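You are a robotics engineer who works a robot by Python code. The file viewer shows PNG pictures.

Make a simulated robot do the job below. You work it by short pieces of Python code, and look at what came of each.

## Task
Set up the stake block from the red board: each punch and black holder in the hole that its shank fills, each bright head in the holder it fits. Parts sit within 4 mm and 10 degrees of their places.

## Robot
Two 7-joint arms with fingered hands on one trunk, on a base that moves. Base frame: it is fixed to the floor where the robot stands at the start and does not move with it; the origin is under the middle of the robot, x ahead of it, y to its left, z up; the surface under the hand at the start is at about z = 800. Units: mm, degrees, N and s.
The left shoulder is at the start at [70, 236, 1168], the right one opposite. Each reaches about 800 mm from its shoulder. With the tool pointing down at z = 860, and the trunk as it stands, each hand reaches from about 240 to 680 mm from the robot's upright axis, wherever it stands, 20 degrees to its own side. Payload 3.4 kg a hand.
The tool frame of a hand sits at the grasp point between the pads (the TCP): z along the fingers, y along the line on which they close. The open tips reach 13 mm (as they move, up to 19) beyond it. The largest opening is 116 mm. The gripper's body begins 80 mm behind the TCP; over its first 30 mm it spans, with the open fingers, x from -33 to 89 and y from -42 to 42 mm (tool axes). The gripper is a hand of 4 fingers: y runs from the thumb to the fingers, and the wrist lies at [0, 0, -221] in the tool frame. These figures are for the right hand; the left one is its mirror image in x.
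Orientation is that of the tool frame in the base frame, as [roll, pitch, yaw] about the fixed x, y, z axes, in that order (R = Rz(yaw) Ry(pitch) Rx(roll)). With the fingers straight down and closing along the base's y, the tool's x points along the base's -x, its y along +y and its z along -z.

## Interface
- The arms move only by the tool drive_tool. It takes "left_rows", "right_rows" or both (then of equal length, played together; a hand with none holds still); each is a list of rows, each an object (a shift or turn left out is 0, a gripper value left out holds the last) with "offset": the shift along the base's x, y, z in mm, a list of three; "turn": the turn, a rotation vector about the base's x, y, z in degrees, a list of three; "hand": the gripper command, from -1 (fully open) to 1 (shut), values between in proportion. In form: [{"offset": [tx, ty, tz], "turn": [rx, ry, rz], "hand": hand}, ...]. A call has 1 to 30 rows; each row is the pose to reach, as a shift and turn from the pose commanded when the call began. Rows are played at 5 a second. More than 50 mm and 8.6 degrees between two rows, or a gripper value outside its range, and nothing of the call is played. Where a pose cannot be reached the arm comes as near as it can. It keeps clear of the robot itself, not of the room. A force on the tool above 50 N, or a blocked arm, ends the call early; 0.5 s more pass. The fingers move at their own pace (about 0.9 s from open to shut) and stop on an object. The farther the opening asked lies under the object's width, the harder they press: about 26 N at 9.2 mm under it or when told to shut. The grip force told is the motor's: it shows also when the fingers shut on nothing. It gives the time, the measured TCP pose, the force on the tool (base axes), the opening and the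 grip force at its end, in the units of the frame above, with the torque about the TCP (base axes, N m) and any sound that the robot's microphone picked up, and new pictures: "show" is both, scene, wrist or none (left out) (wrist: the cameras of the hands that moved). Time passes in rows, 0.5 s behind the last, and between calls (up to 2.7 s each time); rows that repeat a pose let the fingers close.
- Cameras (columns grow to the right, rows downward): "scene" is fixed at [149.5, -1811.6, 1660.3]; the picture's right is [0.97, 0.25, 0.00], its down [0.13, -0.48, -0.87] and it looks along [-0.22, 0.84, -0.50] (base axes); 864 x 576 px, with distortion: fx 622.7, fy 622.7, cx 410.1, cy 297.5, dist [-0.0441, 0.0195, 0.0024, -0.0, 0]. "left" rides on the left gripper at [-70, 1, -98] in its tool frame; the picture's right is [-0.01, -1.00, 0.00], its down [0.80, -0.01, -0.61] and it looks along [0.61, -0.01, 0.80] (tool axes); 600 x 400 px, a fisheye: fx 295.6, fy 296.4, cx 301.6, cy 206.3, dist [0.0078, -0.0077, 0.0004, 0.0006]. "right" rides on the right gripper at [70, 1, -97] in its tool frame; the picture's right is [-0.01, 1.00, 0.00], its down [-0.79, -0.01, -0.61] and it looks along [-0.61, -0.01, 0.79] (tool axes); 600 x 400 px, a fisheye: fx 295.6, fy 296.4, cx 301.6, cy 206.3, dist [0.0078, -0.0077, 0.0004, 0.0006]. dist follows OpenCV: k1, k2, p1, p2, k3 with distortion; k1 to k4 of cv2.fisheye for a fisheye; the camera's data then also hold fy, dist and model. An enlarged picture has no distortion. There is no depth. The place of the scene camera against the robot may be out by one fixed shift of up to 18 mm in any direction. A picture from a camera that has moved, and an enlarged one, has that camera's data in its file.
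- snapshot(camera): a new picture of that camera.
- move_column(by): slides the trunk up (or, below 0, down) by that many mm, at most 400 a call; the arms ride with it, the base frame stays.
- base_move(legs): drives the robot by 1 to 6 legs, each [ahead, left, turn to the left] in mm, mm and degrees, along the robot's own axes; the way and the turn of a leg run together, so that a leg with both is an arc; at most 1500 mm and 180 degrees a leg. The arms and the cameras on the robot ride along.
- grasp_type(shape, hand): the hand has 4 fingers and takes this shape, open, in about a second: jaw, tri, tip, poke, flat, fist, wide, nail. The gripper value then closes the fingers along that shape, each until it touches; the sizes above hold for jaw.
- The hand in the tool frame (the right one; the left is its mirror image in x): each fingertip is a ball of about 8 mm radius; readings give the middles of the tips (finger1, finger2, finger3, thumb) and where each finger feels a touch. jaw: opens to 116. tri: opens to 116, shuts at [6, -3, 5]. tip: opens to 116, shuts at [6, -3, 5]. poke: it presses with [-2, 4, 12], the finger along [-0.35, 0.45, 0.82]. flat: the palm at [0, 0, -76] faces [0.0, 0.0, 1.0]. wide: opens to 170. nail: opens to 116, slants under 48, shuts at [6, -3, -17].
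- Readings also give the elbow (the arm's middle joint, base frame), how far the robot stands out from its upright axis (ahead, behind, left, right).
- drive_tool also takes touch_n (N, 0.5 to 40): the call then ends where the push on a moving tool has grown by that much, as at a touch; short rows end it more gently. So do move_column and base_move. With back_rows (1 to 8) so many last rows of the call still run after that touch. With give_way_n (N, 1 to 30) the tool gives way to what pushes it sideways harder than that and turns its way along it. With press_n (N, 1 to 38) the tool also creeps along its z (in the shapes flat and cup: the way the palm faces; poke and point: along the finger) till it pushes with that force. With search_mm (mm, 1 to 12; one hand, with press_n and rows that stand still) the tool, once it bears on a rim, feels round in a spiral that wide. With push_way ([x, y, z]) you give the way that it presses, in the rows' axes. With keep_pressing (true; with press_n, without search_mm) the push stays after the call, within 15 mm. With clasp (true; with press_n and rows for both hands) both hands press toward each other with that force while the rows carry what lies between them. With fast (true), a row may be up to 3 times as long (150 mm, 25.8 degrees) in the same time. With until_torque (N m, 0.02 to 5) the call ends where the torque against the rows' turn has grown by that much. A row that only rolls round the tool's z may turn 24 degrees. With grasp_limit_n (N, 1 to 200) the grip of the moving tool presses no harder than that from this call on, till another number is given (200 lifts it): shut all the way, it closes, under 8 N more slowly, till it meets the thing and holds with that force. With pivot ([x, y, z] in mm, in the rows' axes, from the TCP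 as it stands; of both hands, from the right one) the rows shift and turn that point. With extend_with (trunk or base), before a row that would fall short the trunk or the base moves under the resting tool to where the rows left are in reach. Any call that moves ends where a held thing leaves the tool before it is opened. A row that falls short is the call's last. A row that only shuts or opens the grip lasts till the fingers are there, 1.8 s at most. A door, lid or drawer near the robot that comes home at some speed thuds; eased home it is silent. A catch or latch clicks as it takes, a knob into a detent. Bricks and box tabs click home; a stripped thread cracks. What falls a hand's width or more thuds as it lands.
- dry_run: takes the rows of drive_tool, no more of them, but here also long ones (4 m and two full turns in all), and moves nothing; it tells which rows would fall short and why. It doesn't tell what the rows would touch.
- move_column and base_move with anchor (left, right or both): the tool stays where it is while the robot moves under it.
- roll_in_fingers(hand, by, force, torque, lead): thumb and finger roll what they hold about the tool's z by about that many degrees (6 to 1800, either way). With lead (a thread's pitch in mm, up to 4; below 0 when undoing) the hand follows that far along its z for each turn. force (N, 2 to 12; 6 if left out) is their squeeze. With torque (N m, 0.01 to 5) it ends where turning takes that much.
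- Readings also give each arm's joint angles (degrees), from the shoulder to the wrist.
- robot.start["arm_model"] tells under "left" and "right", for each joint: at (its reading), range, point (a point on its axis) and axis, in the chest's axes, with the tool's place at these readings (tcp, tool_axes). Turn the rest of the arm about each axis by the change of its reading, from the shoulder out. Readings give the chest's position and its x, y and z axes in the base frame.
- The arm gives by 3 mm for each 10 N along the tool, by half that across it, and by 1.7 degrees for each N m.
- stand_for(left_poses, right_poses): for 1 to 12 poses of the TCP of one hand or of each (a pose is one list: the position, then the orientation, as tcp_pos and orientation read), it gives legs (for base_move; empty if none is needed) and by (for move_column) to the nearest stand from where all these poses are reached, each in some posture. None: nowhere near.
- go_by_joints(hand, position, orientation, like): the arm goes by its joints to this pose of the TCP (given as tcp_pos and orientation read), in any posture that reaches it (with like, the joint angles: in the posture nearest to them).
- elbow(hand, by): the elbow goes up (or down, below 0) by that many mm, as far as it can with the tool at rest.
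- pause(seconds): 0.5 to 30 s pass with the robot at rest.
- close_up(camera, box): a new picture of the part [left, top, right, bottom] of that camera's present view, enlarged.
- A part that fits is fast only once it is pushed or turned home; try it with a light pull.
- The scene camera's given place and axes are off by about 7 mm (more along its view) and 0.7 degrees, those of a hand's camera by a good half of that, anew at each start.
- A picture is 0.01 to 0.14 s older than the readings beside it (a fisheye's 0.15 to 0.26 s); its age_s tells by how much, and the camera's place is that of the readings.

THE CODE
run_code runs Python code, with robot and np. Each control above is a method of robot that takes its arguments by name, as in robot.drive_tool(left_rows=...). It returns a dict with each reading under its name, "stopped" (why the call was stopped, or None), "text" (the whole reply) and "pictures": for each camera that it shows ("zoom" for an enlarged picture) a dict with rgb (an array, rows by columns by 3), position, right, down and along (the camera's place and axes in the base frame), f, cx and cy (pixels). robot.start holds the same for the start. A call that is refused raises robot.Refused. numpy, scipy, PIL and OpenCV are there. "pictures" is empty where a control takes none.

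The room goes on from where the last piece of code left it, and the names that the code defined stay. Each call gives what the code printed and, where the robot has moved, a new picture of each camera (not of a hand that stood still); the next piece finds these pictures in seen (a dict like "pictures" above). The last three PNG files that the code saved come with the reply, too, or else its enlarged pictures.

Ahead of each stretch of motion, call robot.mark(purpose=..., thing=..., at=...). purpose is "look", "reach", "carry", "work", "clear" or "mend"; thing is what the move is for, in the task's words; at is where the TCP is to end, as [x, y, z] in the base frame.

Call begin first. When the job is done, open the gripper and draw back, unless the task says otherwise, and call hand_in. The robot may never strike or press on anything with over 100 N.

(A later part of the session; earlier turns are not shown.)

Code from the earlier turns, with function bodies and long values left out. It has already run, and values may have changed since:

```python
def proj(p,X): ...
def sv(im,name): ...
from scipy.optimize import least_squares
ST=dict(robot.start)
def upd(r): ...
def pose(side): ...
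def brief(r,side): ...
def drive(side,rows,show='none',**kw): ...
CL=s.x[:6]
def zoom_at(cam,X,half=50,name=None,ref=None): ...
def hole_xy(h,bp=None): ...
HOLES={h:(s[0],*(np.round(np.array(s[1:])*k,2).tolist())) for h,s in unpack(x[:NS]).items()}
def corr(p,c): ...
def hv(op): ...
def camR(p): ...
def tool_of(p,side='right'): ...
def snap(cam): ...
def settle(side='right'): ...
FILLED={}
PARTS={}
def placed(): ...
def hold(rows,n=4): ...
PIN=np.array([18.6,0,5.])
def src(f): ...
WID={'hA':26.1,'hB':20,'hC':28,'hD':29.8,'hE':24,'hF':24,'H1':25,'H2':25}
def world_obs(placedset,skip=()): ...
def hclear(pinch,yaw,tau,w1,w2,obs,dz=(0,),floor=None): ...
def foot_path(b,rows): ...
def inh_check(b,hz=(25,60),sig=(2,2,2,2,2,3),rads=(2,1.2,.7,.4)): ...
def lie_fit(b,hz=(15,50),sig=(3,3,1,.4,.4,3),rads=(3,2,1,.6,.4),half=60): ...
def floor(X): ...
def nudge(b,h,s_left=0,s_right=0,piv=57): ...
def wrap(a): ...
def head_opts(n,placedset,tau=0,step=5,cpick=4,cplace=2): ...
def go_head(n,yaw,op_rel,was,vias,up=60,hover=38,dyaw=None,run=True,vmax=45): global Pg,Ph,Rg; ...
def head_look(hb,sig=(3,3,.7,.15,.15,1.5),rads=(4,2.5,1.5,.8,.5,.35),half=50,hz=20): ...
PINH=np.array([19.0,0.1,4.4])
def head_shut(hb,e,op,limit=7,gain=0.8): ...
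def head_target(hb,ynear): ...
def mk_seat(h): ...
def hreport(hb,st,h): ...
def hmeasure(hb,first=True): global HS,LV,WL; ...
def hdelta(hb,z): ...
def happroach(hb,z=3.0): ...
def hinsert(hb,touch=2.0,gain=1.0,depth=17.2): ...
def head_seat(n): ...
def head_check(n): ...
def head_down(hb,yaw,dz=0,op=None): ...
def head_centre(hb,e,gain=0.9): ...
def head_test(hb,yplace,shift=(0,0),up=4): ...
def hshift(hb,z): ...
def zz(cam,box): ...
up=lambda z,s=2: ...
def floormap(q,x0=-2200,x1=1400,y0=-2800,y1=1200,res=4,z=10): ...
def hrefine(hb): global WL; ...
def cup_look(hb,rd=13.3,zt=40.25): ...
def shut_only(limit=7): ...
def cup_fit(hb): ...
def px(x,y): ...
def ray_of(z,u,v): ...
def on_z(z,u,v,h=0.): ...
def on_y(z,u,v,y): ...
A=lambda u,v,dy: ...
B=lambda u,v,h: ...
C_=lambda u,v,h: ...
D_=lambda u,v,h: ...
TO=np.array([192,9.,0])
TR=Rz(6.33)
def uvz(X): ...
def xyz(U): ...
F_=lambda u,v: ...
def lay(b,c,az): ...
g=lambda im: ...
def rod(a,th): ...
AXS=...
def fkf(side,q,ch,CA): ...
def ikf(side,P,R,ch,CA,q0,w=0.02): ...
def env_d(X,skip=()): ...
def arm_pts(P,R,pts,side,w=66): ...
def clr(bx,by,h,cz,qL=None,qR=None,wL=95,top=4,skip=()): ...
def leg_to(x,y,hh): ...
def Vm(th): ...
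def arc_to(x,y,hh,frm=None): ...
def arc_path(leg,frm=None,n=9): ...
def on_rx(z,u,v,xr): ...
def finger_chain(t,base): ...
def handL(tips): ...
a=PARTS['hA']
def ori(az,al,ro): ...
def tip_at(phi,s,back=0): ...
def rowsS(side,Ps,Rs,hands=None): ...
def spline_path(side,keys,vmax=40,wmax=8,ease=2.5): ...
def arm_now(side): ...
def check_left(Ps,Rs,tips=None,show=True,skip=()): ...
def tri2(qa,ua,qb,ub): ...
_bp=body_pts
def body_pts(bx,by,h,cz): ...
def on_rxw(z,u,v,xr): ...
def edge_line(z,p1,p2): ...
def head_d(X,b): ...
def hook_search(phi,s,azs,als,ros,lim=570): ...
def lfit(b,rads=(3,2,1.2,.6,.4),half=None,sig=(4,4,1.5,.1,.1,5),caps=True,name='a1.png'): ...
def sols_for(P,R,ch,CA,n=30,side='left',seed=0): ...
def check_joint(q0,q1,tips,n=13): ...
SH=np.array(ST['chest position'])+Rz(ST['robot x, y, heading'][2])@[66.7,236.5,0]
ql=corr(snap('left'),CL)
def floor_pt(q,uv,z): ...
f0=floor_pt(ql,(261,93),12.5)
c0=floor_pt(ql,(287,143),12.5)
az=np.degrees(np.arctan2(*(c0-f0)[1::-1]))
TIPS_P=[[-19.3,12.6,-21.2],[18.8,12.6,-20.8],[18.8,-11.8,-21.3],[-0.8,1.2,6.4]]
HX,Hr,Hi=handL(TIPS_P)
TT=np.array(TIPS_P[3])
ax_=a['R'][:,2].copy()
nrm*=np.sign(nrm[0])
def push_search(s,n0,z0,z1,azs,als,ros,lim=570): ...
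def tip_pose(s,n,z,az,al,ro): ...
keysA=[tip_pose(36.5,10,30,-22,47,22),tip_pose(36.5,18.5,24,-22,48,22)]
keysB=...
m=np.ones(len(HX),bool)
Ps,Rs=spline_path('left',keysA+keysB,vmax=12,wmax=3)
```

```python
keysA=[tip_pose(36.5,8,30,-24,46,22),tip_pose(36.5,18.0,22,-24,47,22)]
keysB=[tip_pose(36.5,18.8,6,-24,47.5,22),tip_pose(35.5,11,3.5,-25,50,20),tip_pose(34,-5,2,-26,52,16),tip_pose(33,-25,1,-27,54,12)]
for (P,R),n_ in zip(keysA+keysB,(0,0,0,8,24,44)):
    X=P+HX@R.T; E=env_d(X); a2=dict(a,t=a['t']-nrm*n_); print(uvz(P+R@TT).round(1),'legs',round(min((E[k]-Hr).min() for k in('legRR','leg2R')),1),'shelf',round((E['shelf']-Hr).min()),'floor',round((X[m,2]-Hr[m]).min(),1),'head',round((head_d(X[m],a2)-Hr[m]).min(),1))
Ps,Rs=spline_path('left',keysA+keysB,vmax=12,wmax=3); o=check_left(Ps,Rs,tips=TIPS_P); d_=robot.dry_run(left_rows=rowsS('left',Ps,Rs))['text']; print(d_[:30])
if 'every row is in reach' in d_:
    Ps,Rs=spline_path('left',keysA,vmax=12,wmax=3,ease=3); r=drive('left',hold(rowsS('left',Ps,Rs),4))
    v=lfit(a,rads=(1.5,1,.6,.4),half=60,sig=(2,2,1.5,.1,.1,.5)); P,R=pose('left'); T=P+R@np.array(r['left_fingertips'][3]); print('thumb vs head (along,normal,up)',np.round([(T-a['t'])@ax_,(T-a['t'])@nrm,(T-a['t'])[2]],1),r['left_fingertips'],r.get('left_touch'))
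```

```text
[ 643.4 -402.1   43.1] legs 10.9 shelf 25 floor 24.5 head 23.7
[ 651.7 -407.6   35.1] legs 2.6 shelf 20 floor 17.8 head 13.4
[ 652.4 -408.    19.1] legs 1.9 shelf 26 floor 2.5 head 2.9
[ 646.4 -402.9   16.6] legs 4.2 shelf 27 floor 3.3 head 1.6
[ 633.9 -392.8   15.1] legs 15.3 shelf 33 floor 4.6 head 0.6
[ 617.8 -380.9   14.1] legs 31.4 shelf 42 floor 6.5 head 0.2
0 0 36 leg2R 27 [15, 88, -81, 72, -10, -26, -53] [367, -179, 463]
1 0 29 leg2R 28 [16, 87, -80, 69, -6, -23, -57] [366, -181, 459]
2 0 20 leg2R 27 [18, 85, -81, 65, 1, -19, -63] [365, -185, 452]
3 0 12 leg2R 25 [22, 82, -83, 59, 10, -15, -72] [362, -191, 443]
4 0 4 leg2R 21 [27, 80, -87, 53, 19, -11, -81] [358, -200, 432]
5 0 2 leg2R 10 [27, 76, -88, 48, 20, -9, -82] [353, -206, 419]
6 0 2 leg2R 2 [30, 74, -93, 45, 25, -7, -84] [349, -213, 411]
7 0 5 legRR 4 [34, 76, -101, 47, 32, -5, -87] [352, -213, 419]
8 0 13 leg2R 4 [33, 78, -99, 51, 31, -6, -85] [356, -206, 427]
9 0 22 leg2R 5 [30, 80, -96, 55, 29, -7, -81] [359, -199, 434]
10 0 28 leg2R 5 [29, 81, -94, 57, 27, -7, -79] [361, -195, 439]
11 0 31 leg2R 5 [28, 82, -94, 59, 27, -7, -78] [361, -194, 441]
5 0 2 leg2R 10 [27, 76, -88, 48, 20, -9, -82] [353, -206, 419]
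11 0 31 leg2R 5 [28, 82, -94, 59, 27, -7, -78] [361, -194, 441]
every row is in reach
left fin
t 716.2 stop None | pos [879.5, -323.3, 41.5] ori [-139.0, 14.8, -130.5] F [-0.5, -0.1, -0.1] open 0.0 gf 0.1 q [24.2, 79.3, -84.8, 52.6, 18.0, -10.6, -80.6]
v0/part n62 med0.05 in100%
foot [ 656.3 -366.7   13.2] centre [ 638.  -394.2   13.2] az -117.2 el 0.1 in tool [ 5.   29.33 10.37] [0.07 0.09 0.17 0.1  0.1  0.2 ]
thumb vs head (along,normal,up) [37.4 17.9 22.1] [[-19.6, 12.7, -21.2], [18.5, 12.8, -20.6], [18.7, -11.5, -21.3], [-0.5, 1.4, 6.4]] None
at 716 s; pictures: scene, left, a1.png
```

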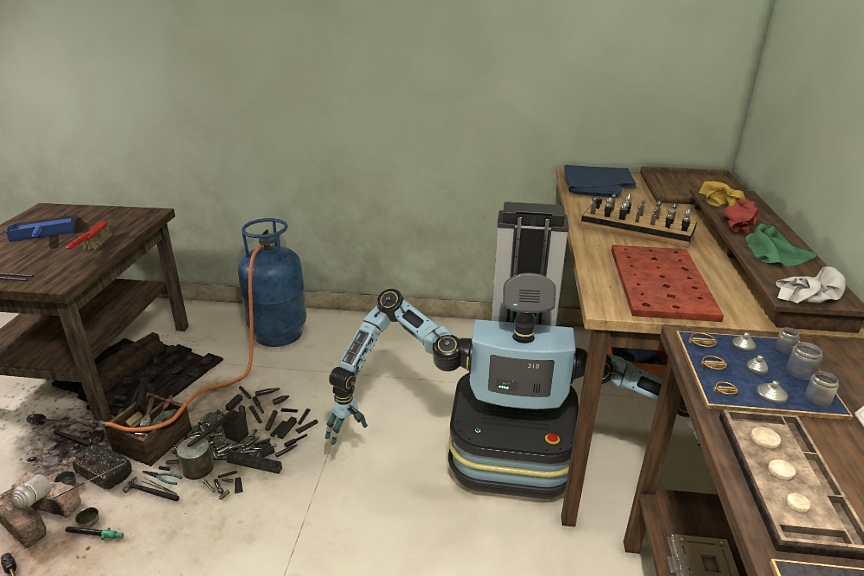

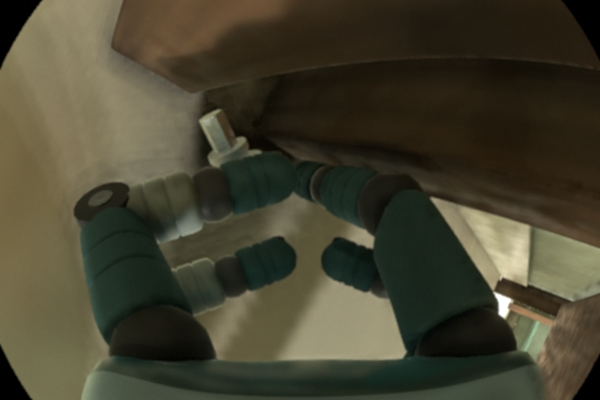

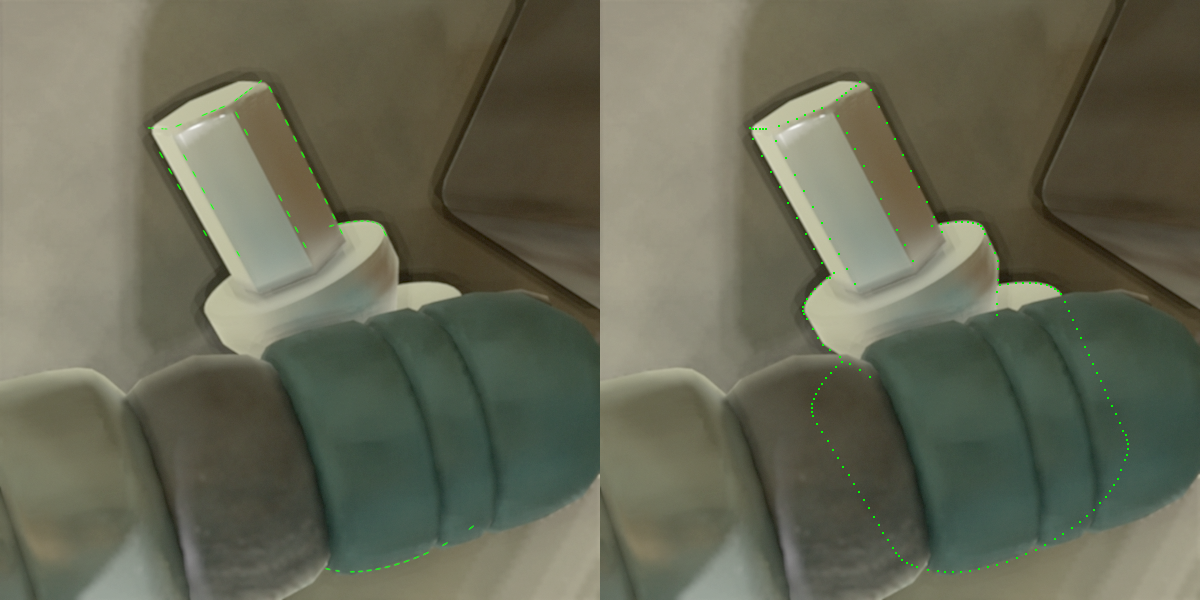

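```python
keysB=[tip_pose(36.3,19.0,13,-24,47,22),tip_pose(36.3,18.6,6,-24,47.5,22),tip_pose(35.3,11,3.5,-25,50,20),tip_pose(34,-5,2.5,-26,52,16),tip_pose(33,-22,2,-27,54,12)]
Ps,Rs=spline_path('left',keysB,vmax=4.2,wmax=2,ease=2); print(len(Ps))
r=drive('left',hold(rowsS('left',Ps,Rs),2),touch_n=5); settle('left'); P,R=pose('left'); T=P+R@np.array(r['left_fingertips'][3]); print('thumb vs old head (along,normal,up)',np.round([(T-a['t'])@ax_,(T-a['t'])@nrm,(T-a['t'])[2]],1),r['left_fingertips'],r.get('left_touch'))
sv(g(up(snap('left'))),'a1.png')
```

```text
15
t 720.0 stop None | pos [846.1, -300.9, 21.5] ori [-144.8, 7.1, -126.8] F [0.3, 0.3, -0.7] open 0.0 gf 0.2 q [26.6, 82.5, -92.0, 58.8, 29.2, -6.9, -80.3]
thumb vs old head (along,normal,up) [ 33.  -22.7   1.4] [[-19.6, 12.7, -21.2], [18.5, 12.8, -20.6], [18.7, -11.5, -21.3], [-0.5, 1.4, 6.4]] None
at 720 s; pictures: scene, left, a1.png
```

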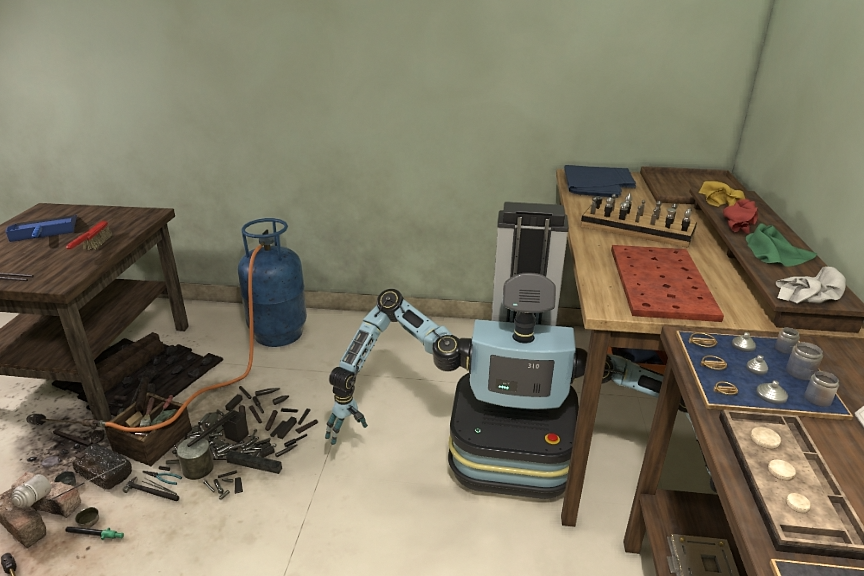

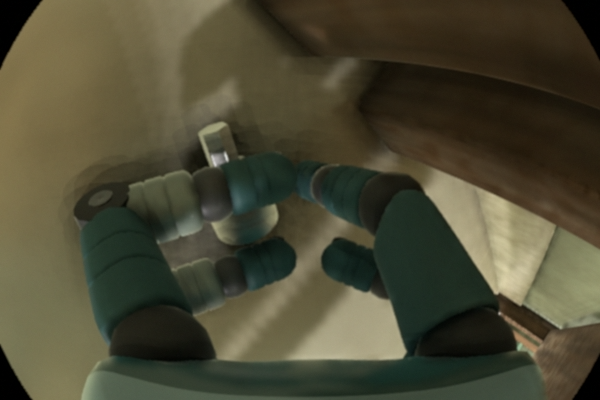

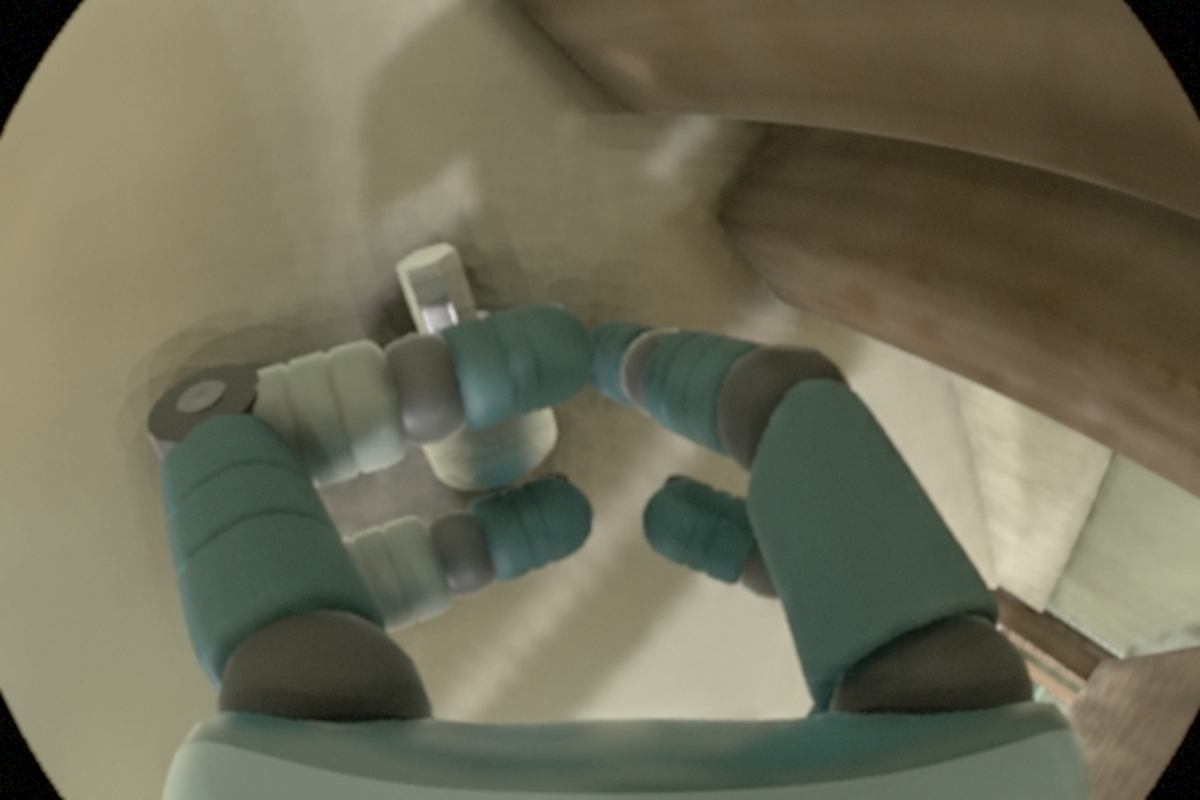

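```python
a_old=dict(a); a['t']=a['t']-nrm*46
ql=corr(snap('left'),CL); f0=floor_pt(ql,(213,129),13); d0=floor_pt(ql,(249,226),13); print(uvz(f0),uvz(d0),np.linalg.norm(d0-f0))
az=np.degrees(np.arctan2(*(d0-f0)[1::-1])); lay(a,f0+(d0-f0)/np.linalg.norm(d0-f0)*33,az); v=lfit(a,rads=(2.5,1.5,1,.6,.4),half=75)
ax_=a['R'][:,2].copy(); ax_[2]=0; nrm=np.array([-ax_[1],ax_[0],0]); nrm*=np.sign(nrm[0])
P,R=pose('left'); T=P+R@TT; print('thumb vs head (along,normal,up)',np.round([(T-a['t'])@ax_,(T-a['t'])@nrm,(T-a['t'])[2]],1))
```

```text
[ 613.01 -337.26   13.  ] [ 588.98 -372.92   13.  ] 42.99899614441599
v0/part n50 med0.06 in100%
foot [ 613.  -337.4   12.5] centre [ 594.4 -364.7   12.5] az -118.0 el -0.0 in tool [ 4.24 26.61 -9.4 ] [0.04 0.11 0.16 0.1  0.1  0.09]
thumb vs head (along,normal,up) [32.9 30.3  2.3]
at 720 s; pictures: a1.png
```

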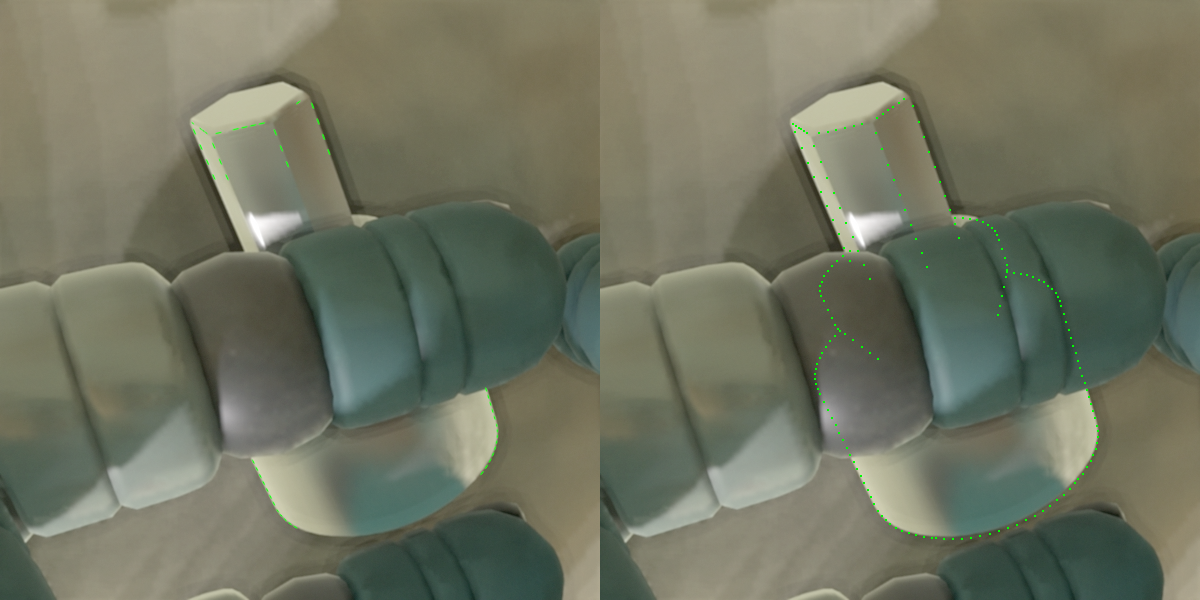

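```python
keysC=[tip_pose(32,10,2,-28,55,10),tip_pose(31.5,-30,1.5,-28,57,8),tip_pose(31.5,-72,1.5,-28,59,8)]
Ps,Rs=spline_path('left',keysC,vmax=5,wmax=2,ease=2.5); o=check_left(Ps,Rs,tips=TIPS_P); rows=rowsS('left',Ps,Rs); d_=robot.dry_run(left_rows=rows)['text']; print(len(Ps),d_[:30])
if 'every row is in reach' in d_:
    r=drive('left',hold(rows,2),touch_n=5); settle('left'); P,R=pose('left'); T=P+R@np.array(r['left_fingertips'][3]); print('thumb vs old head (along,normal,up)',np.round([(T-a['t'])@ax_,(T-a['t'])@nrm,(T-a['t'])[2]],1),r['left_fingertips'],r.get('left_touch'))
    sv(g(up(snap('left'))),'a1.png')
```

```text
0 0 31 leg2R 6 [27, 82, -93, 59, 30, -7, -81] [362, -193, 442]
1 0 34 leg2R 6 [26, 83, -91, 60, 28, -7, -79] [362, -191, 444]
2 0 37 legRR 6 [24, 84, -89, 61, 24, -8, -75] [363, -188, 447]
3 0 40 legRR 6 [22, 84, -88, 63, 21, -8, -71] [364, -186, 449]
4 0 43 legRR 6 [20, 85, -86, 64, 17, -9, -68] [365, -184, 452]
5 0 46 legRR 6 [19, 86, -85, 66, 15, -9, -64] [365, -182, 455]
6 0 49 legRR 6 [18, 86, -85, 67, 12, -10, -62] [366, -181, 458]
7 0 53 legRR 6 [17, 87, -85, 69, 11, -10, -59] [367, -179, 461]
8 0 56 legRR 6 [17, 88, -85, 70, 9, -11, -57] [367, -178, 463]
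9 0 60 legRR 5 [16, 88, -85, 72, 8, -11, -56] [368, -177, 466]
10 0 64 legRR 5 [16, 89, -85, 73, 7, -12, -54] [368, -176, 469]
11 0 67 shelf 5 [16, 89, -85, 74, 6, -12, -53] [368, -175, 471]
12 0 69 shelf 5 [16, 90, -85, 75, 5, -13, -51] [369, -174, 474]
13 0 71 shelf 5 [16, 90, -85, 77, 4, -13, -50] [369, -173, 476]
14 0 73 shelf 5 [15, 91, -85, 78, 3, -14, -49] [369, -173, 478]
15 0 75 shelf 5 [15, 92, -86, 79, 3, -14, -48] [369, -172, 480]
16 0 77 shelf 5 [15, 92, -86, 80, 2, -15, -47] [369, -171, 483]
17 0 80 shelf 5 [15, 92, -86, 82, 1, -15, -46] [370, -170, 485]
18 0 82 shelf 5 [15, 93, -86, 83, 0, -16, -45] [370, -170, 487]
19 0 84 shelf 5 [14, 93, -86, 84, -1, -16, -44] [370, -169, 489]
20 0 86 shelf 5 [14, 94, -87, 85, -1, -17, -44] [370, -168, 491]
21 0 87 legFR 5 [14, 94, -87, 86, -2, -17, -43] [370, -168, 492]
22 0 87 legFR 5 [14, 94, -87, 86, -2, -17, -43] [370, -168, 493]
0 0 31 leg2R 6 [27, 82, -93, 59, 30, -7, -81] [362, -193, 442]
22 0 87 legFR 5 [14, 94, -87, 86, -2, -17, -43] [370, -168, 493]
23 every row is in reach
left fin
t 725.4 stop None | pos [756.3, -252.0, 22.3] ori [-149.5, 3.9, -124.7] F [1.0, 0.0, 0.9] open 0.0 gf 0.0 q [11.0, 94.6, -84.5, 86.4, -4.1, -17.3, -39.9]
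thumb vs old head (along,normal,up) [ 30.7 -73.2   1.2] [[-19.6, 12.7, -21.2], [18.5, 12.8, -20.6], [18.7, -11.5, -21.3], [-0.5, 1.4, 6.4]] None
at 725 s; pictures: scene, left, a1.png
```

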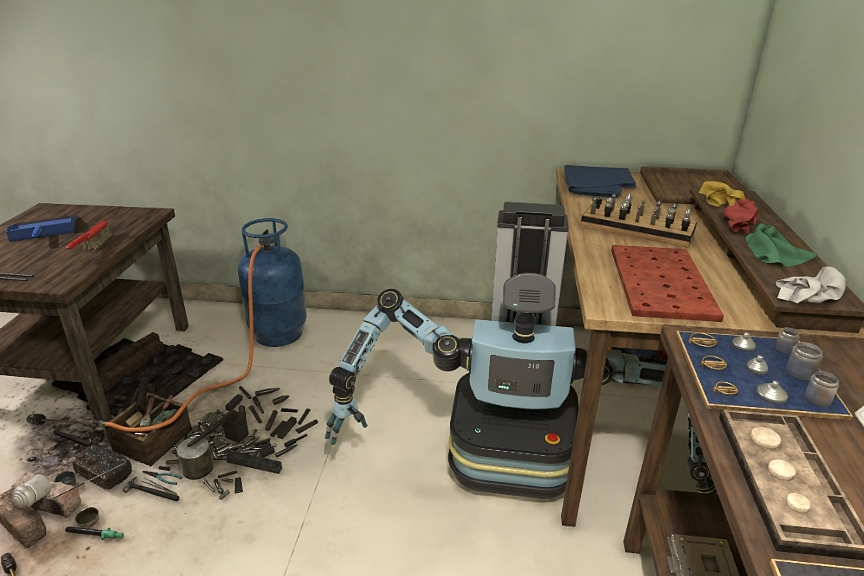

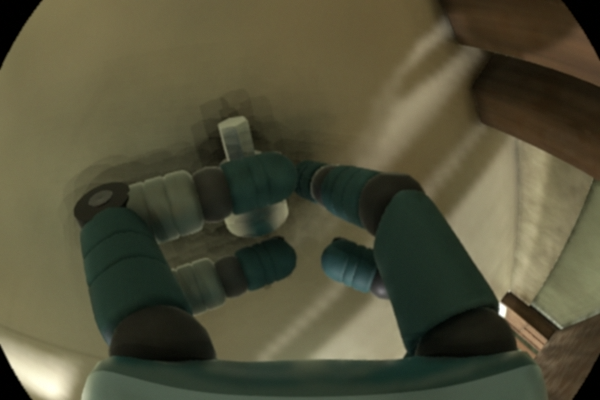

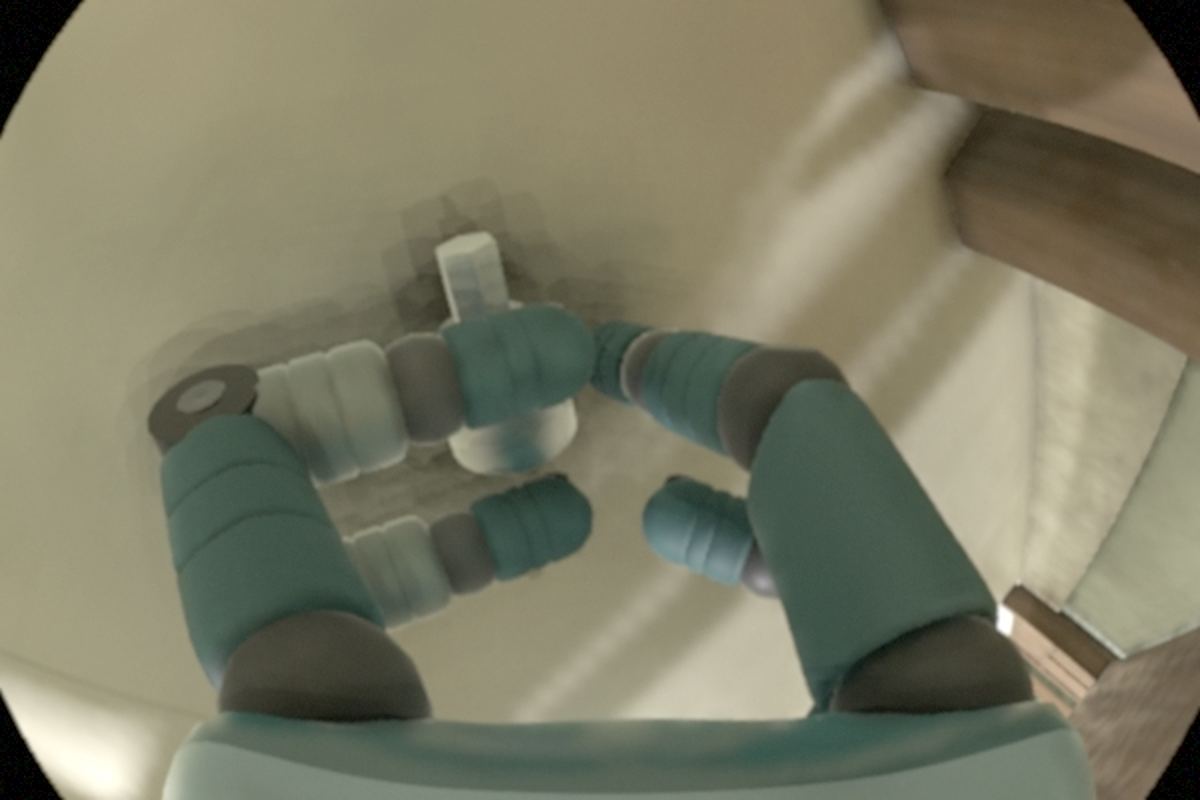

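```python
pr=a['prims'][1][1]; pr[4,0]=pr[5,0]=12.95
a['t']=a['t']-nrm*97
ql=corr(snap('left'),CL); f0=floor_pt(ql,(233,123),12.7); d0=floor_pt(ql,(260,219),12.7); print(uvz(f0),uvz(d0),np.linalg.norm(d0-f0))
az=np.degrees(np.arctan2(*(d0-f0)[1::-1])); lay(a,f0+(d0-f0)/np.linalg.norm(d0-f0)*33,az); v=lfit(a,rads=(2.5,1.5,1,.6,.4),half=75)
z=corr(zoom_at('left',a['t']+a['R'][:,2]*6,28,ref=ql),CL); ZX=z
sv(g(up(z)),'a2.png')
```

```text
[ 532.84 -281.98   12.7 ] [ 509.05 -318.09   12.7 ] 43.24373283129943
v0/part n50 med0.08 in98%
foot [ 532.7 -280.9   13.5] centre [ 514.4 -308.3   13.5] az -117.5 el -0.0 in tool [ 3.29 22.39 -6.17] [0.04 0.11 0.15 0.1  0.1  0.11]
at 725 s; pictures: a1.png, a2.png
```

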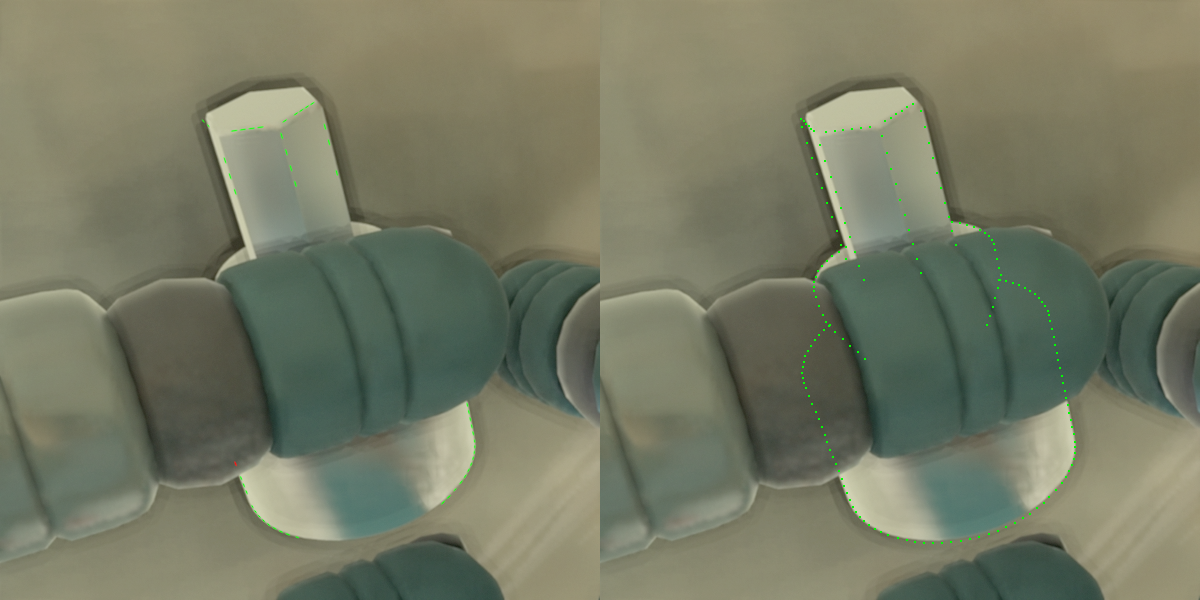

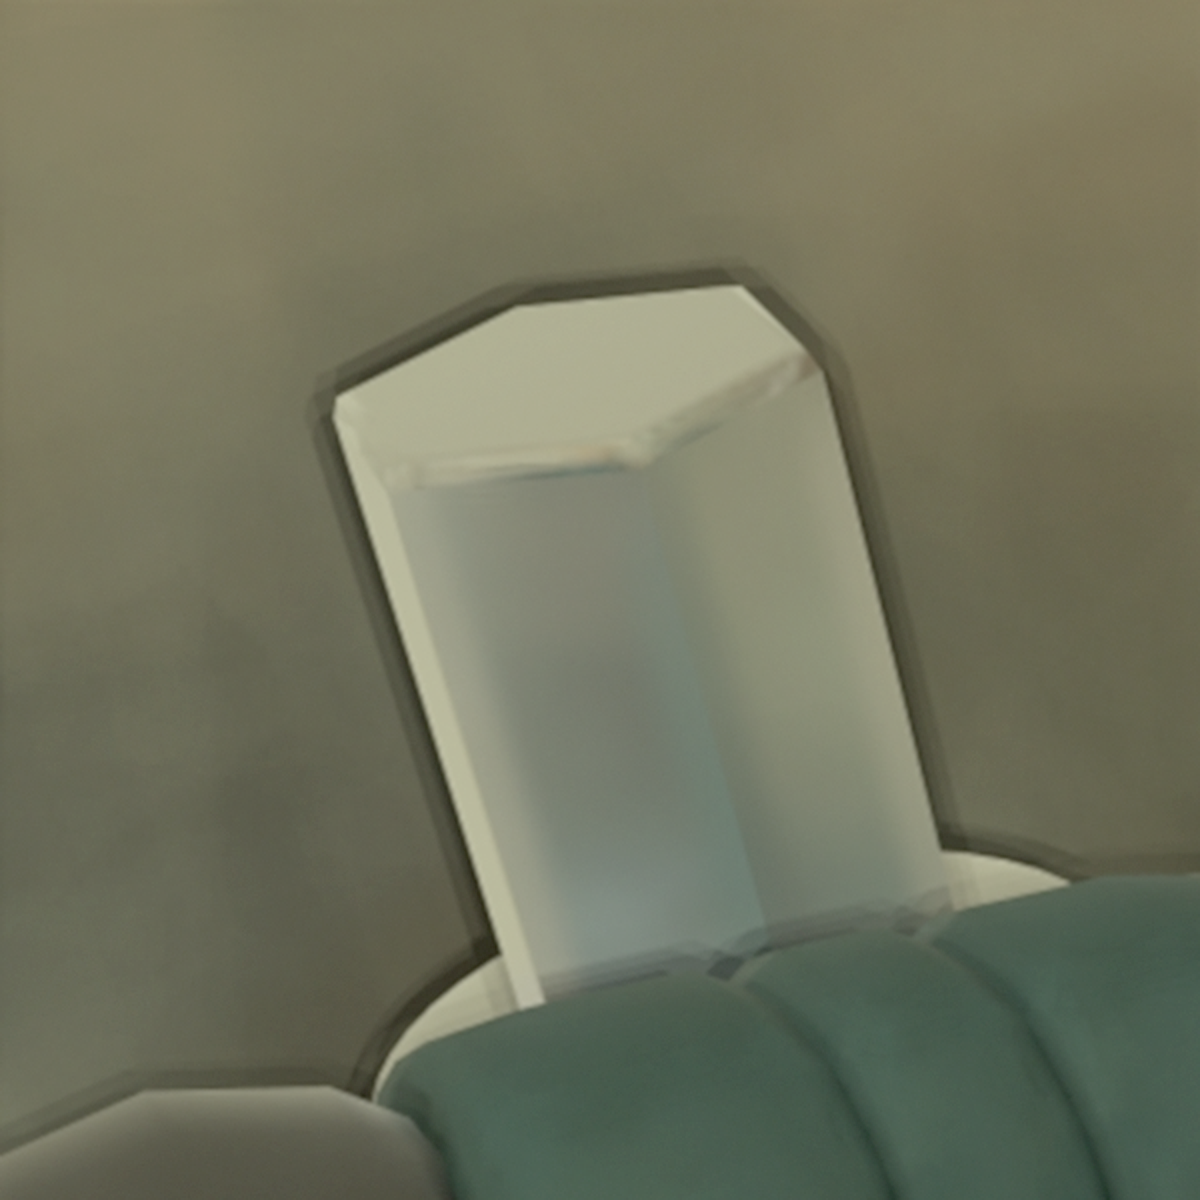

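```python
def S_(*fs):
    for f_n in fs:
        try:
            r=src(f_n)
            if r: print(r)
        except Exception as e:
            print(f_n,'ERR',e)
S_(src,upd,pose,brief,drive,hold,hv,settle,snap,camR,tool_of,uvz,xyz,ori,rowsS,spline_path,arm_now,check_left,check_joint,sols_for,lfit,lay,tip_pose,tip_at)
```

```text
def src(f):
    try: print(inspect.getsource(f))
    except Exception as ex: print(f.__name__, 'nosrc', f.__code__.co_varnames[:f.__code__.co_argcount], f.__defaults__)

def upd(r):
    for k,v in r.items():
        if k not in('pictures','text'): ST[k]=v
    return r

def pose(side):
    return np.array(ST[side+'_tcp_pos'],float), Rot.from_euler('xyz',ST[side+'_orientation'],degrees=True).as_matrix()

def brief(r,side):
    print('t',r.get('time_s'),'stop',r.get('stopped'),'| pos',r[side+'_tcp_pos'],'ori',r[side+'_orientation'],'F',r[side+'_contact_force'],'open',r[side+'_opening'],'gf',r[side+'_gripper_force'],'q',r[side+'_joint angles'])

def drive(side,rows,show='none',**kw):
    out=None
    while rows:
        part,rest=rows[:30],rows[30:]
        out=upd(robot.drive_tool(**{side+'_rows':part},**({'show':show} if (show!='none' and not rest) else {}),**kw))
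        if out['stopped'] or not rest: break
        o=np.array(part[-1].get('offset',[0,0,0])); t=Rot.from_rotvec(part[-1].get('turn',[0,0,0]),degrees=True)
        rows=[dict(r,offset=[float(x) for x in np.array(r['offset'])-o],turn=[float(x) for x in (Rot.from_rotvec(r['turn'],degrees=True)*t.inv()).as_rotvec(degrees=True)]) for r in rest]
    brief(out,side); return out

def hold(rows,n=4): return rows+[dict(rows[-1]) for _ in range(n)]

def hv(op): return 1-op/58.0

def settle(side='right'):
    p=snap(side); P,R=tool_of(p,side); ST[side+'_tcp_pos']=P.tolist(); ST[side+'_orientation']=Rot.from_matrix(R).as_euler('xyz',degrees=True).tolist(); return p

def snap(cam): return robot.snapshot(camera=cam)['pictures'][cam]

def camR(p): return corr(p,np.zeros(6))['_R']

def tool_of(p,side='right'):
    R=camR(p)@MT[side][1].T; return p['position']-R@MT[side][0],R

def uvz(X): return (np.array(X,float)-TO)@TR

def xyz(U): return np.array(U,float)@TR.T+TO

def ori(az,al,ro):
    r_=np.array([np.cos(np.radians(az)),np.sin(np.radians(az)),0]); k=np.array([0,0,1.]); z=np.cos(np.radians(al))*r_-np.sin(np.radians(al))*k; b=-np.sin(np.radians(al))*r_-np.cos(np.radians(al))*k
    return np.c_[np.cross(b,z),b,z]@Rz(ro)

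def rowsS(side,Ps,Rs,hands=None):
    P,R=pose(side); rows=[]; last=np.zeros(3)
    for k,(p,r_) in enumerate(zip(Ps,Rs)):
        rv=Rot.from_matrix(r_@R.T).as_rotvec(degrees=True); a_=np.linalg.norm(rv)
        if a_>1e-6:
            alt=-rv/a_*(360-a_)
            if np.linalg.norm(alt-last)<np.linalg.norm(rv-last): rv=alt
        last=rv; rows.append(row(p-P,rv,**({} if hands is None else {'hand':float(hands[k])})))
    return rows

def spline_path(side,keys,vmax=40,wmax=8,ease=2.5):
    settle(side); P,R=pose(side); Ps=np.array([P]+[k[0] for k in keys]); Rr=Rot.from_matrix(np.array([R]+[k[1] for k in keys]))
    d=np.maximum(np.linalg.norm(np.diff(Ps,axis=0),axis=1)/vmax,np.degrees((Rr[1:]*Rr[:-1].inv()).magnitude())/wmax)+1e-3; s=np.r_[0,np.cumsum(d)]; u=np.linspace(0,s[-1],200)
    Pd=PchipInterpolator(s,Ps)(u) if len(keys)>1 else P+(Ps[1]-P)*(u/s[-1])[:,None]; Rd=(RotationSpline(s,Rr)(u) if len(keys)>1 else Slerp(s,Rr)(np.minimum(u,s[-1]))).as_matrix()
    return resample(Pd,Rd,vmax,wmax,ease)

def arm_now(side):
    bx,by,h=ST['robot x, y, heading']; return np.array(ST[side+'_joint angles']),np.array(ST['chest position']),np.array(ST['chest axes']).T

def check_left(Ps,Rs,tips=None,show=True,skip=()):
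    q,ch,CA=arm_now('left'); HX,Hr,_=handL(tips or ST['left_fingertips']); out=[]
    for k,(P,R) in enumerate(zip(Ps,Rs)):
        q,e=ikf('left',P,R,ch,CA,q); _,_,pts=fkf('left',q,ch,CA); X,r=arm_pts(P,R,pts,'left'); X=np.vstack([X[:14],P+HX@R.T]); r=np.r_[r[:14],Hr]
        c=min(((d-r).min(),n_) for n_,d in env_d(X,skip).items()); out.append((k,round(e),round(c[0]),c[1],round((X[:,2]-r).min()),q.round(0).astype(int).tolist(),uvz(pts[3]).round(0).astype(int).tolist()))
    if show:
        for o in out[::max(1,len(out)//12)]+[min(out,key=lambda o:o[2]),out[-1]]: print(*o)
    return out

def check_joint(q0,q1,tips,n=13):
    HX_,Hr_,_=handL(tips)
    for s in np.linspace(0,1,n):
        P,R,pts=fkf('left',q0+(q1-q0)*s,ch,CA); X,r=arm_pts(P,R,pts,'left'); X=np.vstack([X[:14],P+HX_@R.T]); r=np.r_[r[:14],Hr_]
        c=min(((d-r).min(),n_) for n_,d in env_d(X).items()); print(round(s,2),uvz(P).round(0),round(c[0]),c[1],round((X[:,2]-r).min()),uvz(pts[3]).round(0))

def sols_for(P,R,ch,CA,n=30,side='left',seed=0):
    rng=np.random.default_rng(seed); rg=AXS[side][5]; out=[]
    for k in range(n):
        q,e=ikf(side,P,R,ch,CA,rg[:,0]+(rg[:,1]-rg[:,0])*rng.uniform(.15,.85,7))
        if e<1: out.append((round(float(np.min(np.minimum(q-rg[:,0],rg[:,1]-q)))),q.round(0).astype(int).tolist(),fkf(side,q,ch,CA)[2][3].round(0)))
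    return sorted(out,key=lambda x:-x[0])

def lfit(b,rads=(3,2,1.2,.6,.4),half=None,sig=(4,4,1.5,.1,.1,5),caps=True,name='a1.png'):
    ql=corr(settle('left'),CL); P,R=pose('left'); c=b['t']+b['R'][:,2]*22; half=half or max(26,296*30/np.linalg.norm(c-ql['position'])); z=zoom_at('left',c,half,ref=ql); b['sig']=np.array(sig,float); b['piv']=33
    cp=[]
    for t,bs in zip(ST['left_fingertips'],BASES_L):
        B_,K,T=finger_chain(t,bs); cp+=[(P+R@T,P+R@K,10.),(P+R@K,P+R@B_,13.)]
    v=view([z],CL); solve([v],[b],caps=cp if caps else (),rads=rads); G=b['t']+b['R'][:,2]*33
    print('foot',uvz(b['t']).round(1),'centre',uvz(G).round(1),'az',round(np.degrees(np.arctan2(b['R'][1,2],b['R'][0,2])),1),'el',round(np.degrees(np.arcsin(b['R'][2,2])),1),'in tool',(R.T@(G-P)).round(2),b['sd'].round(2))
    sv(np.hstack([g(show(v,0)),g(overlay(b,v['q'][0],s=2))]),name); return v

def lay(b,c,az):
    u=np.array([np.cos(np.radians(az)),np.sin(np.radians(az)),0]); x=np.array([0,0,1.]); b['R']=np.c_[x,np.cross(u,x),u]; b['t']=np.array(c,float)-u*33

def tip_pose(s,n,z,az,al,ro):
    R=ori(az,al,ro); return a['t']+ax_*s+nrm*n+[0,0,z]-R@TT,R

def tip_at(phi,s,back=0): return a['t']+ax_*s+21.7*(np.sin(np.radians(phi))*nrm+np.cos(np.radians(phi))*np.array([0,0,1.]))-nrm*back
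at 725 s; pictures: none, as the robot has not moved
```

```python
pl=snap('left'); pr=snap('right'); ps=snap('scene')
sv(np.hstack([g(pl['rgb']),g(pr['rgb'])]),'a1.png'); sv(ps['rgb'],'a2.png')
v=lfit(a,name='a3.png')
print(ax_,nrm,a['t'],a['R'][:,2])
```

```text
v0/part n45 med0.06 in96%
foot [ 533.3 -278.4   15.8] centre [ 515.3 -306.    15.8] az -116.9 el -0.0 in tool [ 0.86 22.02 -8.39] [0.06 0.19 0.21 0.1  0.1  0.13]
[-0.47 -0.88  0.  ] [ 0.88 -0.47  0.  ] [ 752.8  -208.94   15.82] [-0.45 -0.89 -0.  ]
at 725 s; pictures: a1.png, a2.png, a3.png
```

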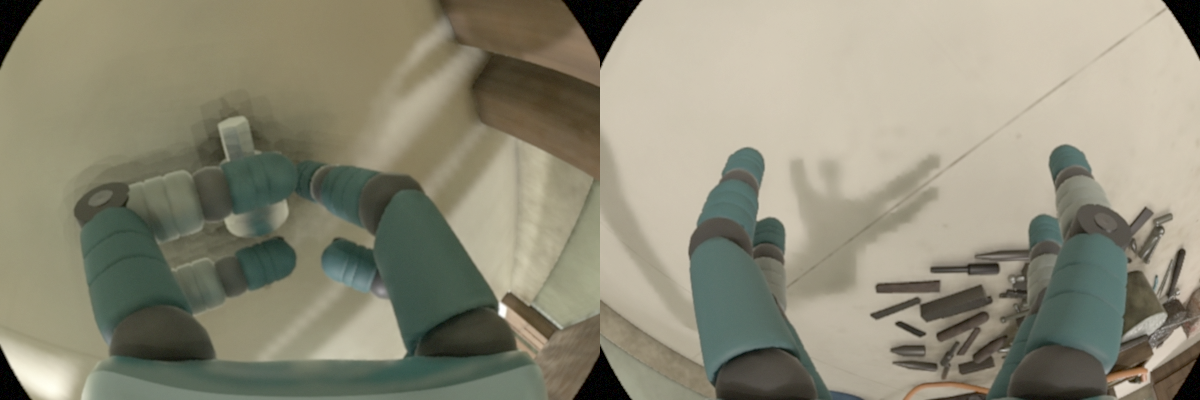

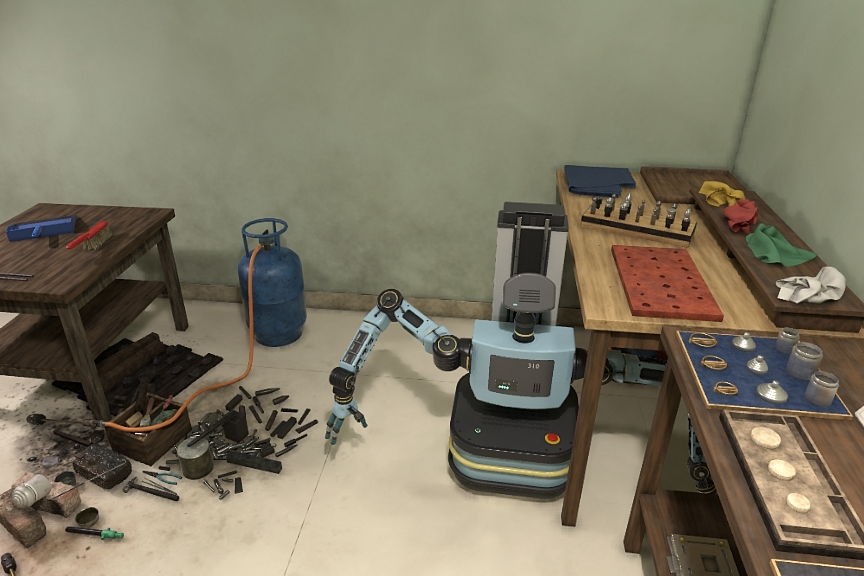

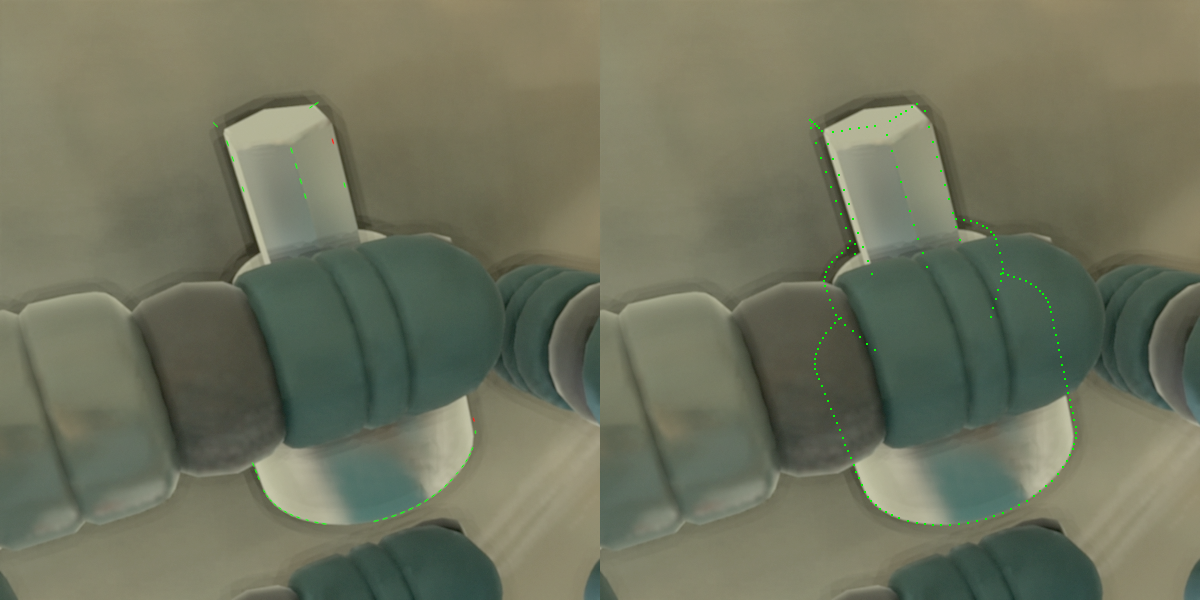

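```python
lay(a,xyz([514.4,-308.3,13.5]),-117.5); print(a['t'])
print(AXS['left'][5].T, AXS['right'][5].T); print(PIN,PINH,WID, ST['right_fingertips'],ST['right_shape'])
print({k:hole_xy(k) for k in HOLES}); print(TO,TR)
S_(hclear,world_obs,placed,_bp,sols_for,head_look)
for k,n in FILLED.items(): print(k,n,PARTS[n]['t'].round(1),round(float(PARTS[n]['top']),1),round(float(PARTS[n]['rmax']),1))
```

```text
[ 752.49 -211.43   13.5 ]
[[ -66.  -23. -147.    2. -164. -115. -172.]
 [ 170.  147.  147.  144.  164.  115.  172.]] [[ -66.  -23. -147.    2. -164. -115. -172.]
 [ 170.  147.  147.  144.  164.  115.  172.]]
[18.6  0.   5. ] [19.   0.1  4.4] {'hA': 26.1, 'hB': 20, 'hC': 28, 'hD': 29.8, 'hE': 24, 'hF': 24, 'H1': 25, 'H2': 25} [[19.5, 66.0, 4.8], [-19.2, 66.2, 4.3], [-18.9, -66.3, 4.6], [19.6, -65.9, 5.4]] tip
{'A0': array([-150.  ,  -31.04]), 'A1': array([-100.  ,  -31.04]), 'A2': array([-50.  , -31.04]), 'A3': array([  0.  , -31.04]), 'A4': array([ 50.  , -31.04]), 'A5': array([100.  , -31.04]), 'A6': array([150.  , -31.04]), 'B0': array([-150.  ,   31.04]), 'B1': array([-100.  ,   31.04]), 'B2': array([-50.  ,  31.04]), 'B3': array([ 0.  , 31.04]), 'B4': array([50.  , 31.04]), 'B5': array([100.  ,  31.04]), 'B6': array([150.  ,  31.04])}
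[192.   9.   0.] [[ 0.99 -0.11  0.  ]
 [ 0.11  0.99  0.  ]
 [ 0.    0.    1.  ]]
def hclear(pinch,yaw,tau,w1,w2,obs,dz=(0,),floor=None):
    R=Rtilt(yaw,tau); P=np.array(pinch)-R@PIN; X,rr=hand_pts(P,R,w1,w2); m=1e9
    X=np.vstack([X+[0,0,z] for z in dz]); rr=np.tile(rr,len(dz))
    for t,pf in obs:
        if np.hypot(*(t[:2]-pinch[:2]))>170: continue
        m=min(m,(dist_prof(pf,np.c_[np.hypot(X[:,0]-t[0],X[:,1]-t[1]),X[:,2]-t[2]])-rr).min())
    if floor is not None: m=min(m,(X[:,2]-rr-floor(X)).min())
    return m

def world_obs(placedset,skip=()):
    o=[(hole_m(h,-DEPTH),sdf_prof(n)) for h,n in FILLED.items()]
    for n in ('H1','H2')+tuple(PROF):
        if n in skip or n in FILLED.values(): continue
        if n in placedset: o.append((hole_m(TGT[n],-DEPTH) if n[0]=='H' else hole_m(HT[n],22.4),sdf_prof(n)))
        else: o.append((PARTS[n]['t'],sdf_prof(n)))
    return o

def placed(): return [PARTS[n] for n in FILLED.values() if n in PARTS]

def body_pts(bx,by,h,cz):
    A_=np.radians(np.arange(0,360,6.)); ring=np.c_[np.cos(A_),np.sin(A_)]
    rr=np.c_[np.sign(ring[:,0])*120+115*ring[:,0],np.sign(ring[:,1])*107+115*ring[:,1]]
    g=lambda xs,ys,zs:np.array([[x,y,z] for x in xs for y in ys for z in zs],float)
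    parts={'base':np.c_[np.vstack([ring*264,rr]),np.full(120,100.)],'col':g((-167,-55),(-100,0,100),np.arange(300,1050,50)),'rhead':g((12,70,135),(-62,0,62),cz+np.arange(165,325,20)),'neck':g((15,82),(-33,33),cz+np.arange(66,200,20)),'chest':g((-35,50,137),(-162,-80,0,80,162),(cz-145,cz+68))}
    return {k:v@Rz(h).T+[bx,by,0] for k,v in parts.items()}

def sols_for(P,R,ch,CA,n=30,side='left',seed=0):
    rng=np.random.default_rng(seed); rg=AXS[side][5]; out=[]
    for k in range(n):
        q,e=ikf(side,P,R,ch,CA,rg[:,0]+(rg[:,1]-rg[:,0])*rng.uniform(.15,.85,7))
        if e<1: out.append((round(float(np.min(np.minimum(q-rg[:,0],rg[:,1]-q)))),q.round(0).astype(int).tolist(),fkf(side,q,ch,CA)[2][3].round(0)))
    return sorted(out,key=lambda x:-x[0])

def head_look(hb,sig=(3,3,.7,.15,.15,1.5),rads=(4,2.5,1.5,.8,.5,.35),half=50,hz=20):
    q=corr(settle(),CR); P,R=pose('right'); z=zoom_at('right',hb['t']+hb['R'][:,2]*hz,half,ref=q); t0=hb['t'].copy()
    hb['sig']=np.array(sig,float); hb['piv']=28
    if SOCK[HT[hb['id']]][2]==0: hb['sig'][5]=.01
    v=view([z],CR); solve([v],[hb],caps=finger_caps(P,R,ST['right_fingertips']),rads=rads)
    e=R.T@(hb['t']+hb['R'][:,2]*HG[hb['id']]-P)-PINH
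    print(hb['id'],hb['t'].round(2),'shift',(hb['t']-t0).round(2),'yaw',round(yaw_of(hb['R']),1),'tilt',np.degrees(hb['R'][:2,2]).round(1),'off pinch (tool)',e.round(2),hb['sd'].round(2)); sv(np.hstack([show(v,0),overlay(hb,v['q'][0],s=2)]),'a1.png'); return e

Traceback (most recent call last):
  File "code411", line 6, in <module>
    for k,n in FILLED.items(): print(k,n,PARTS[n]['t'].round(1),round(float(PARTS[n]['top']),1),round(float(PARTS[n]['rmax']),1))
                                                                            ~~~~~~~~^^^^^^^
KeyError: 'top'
at 725 s; pictures: none, as the robot has not moved
```

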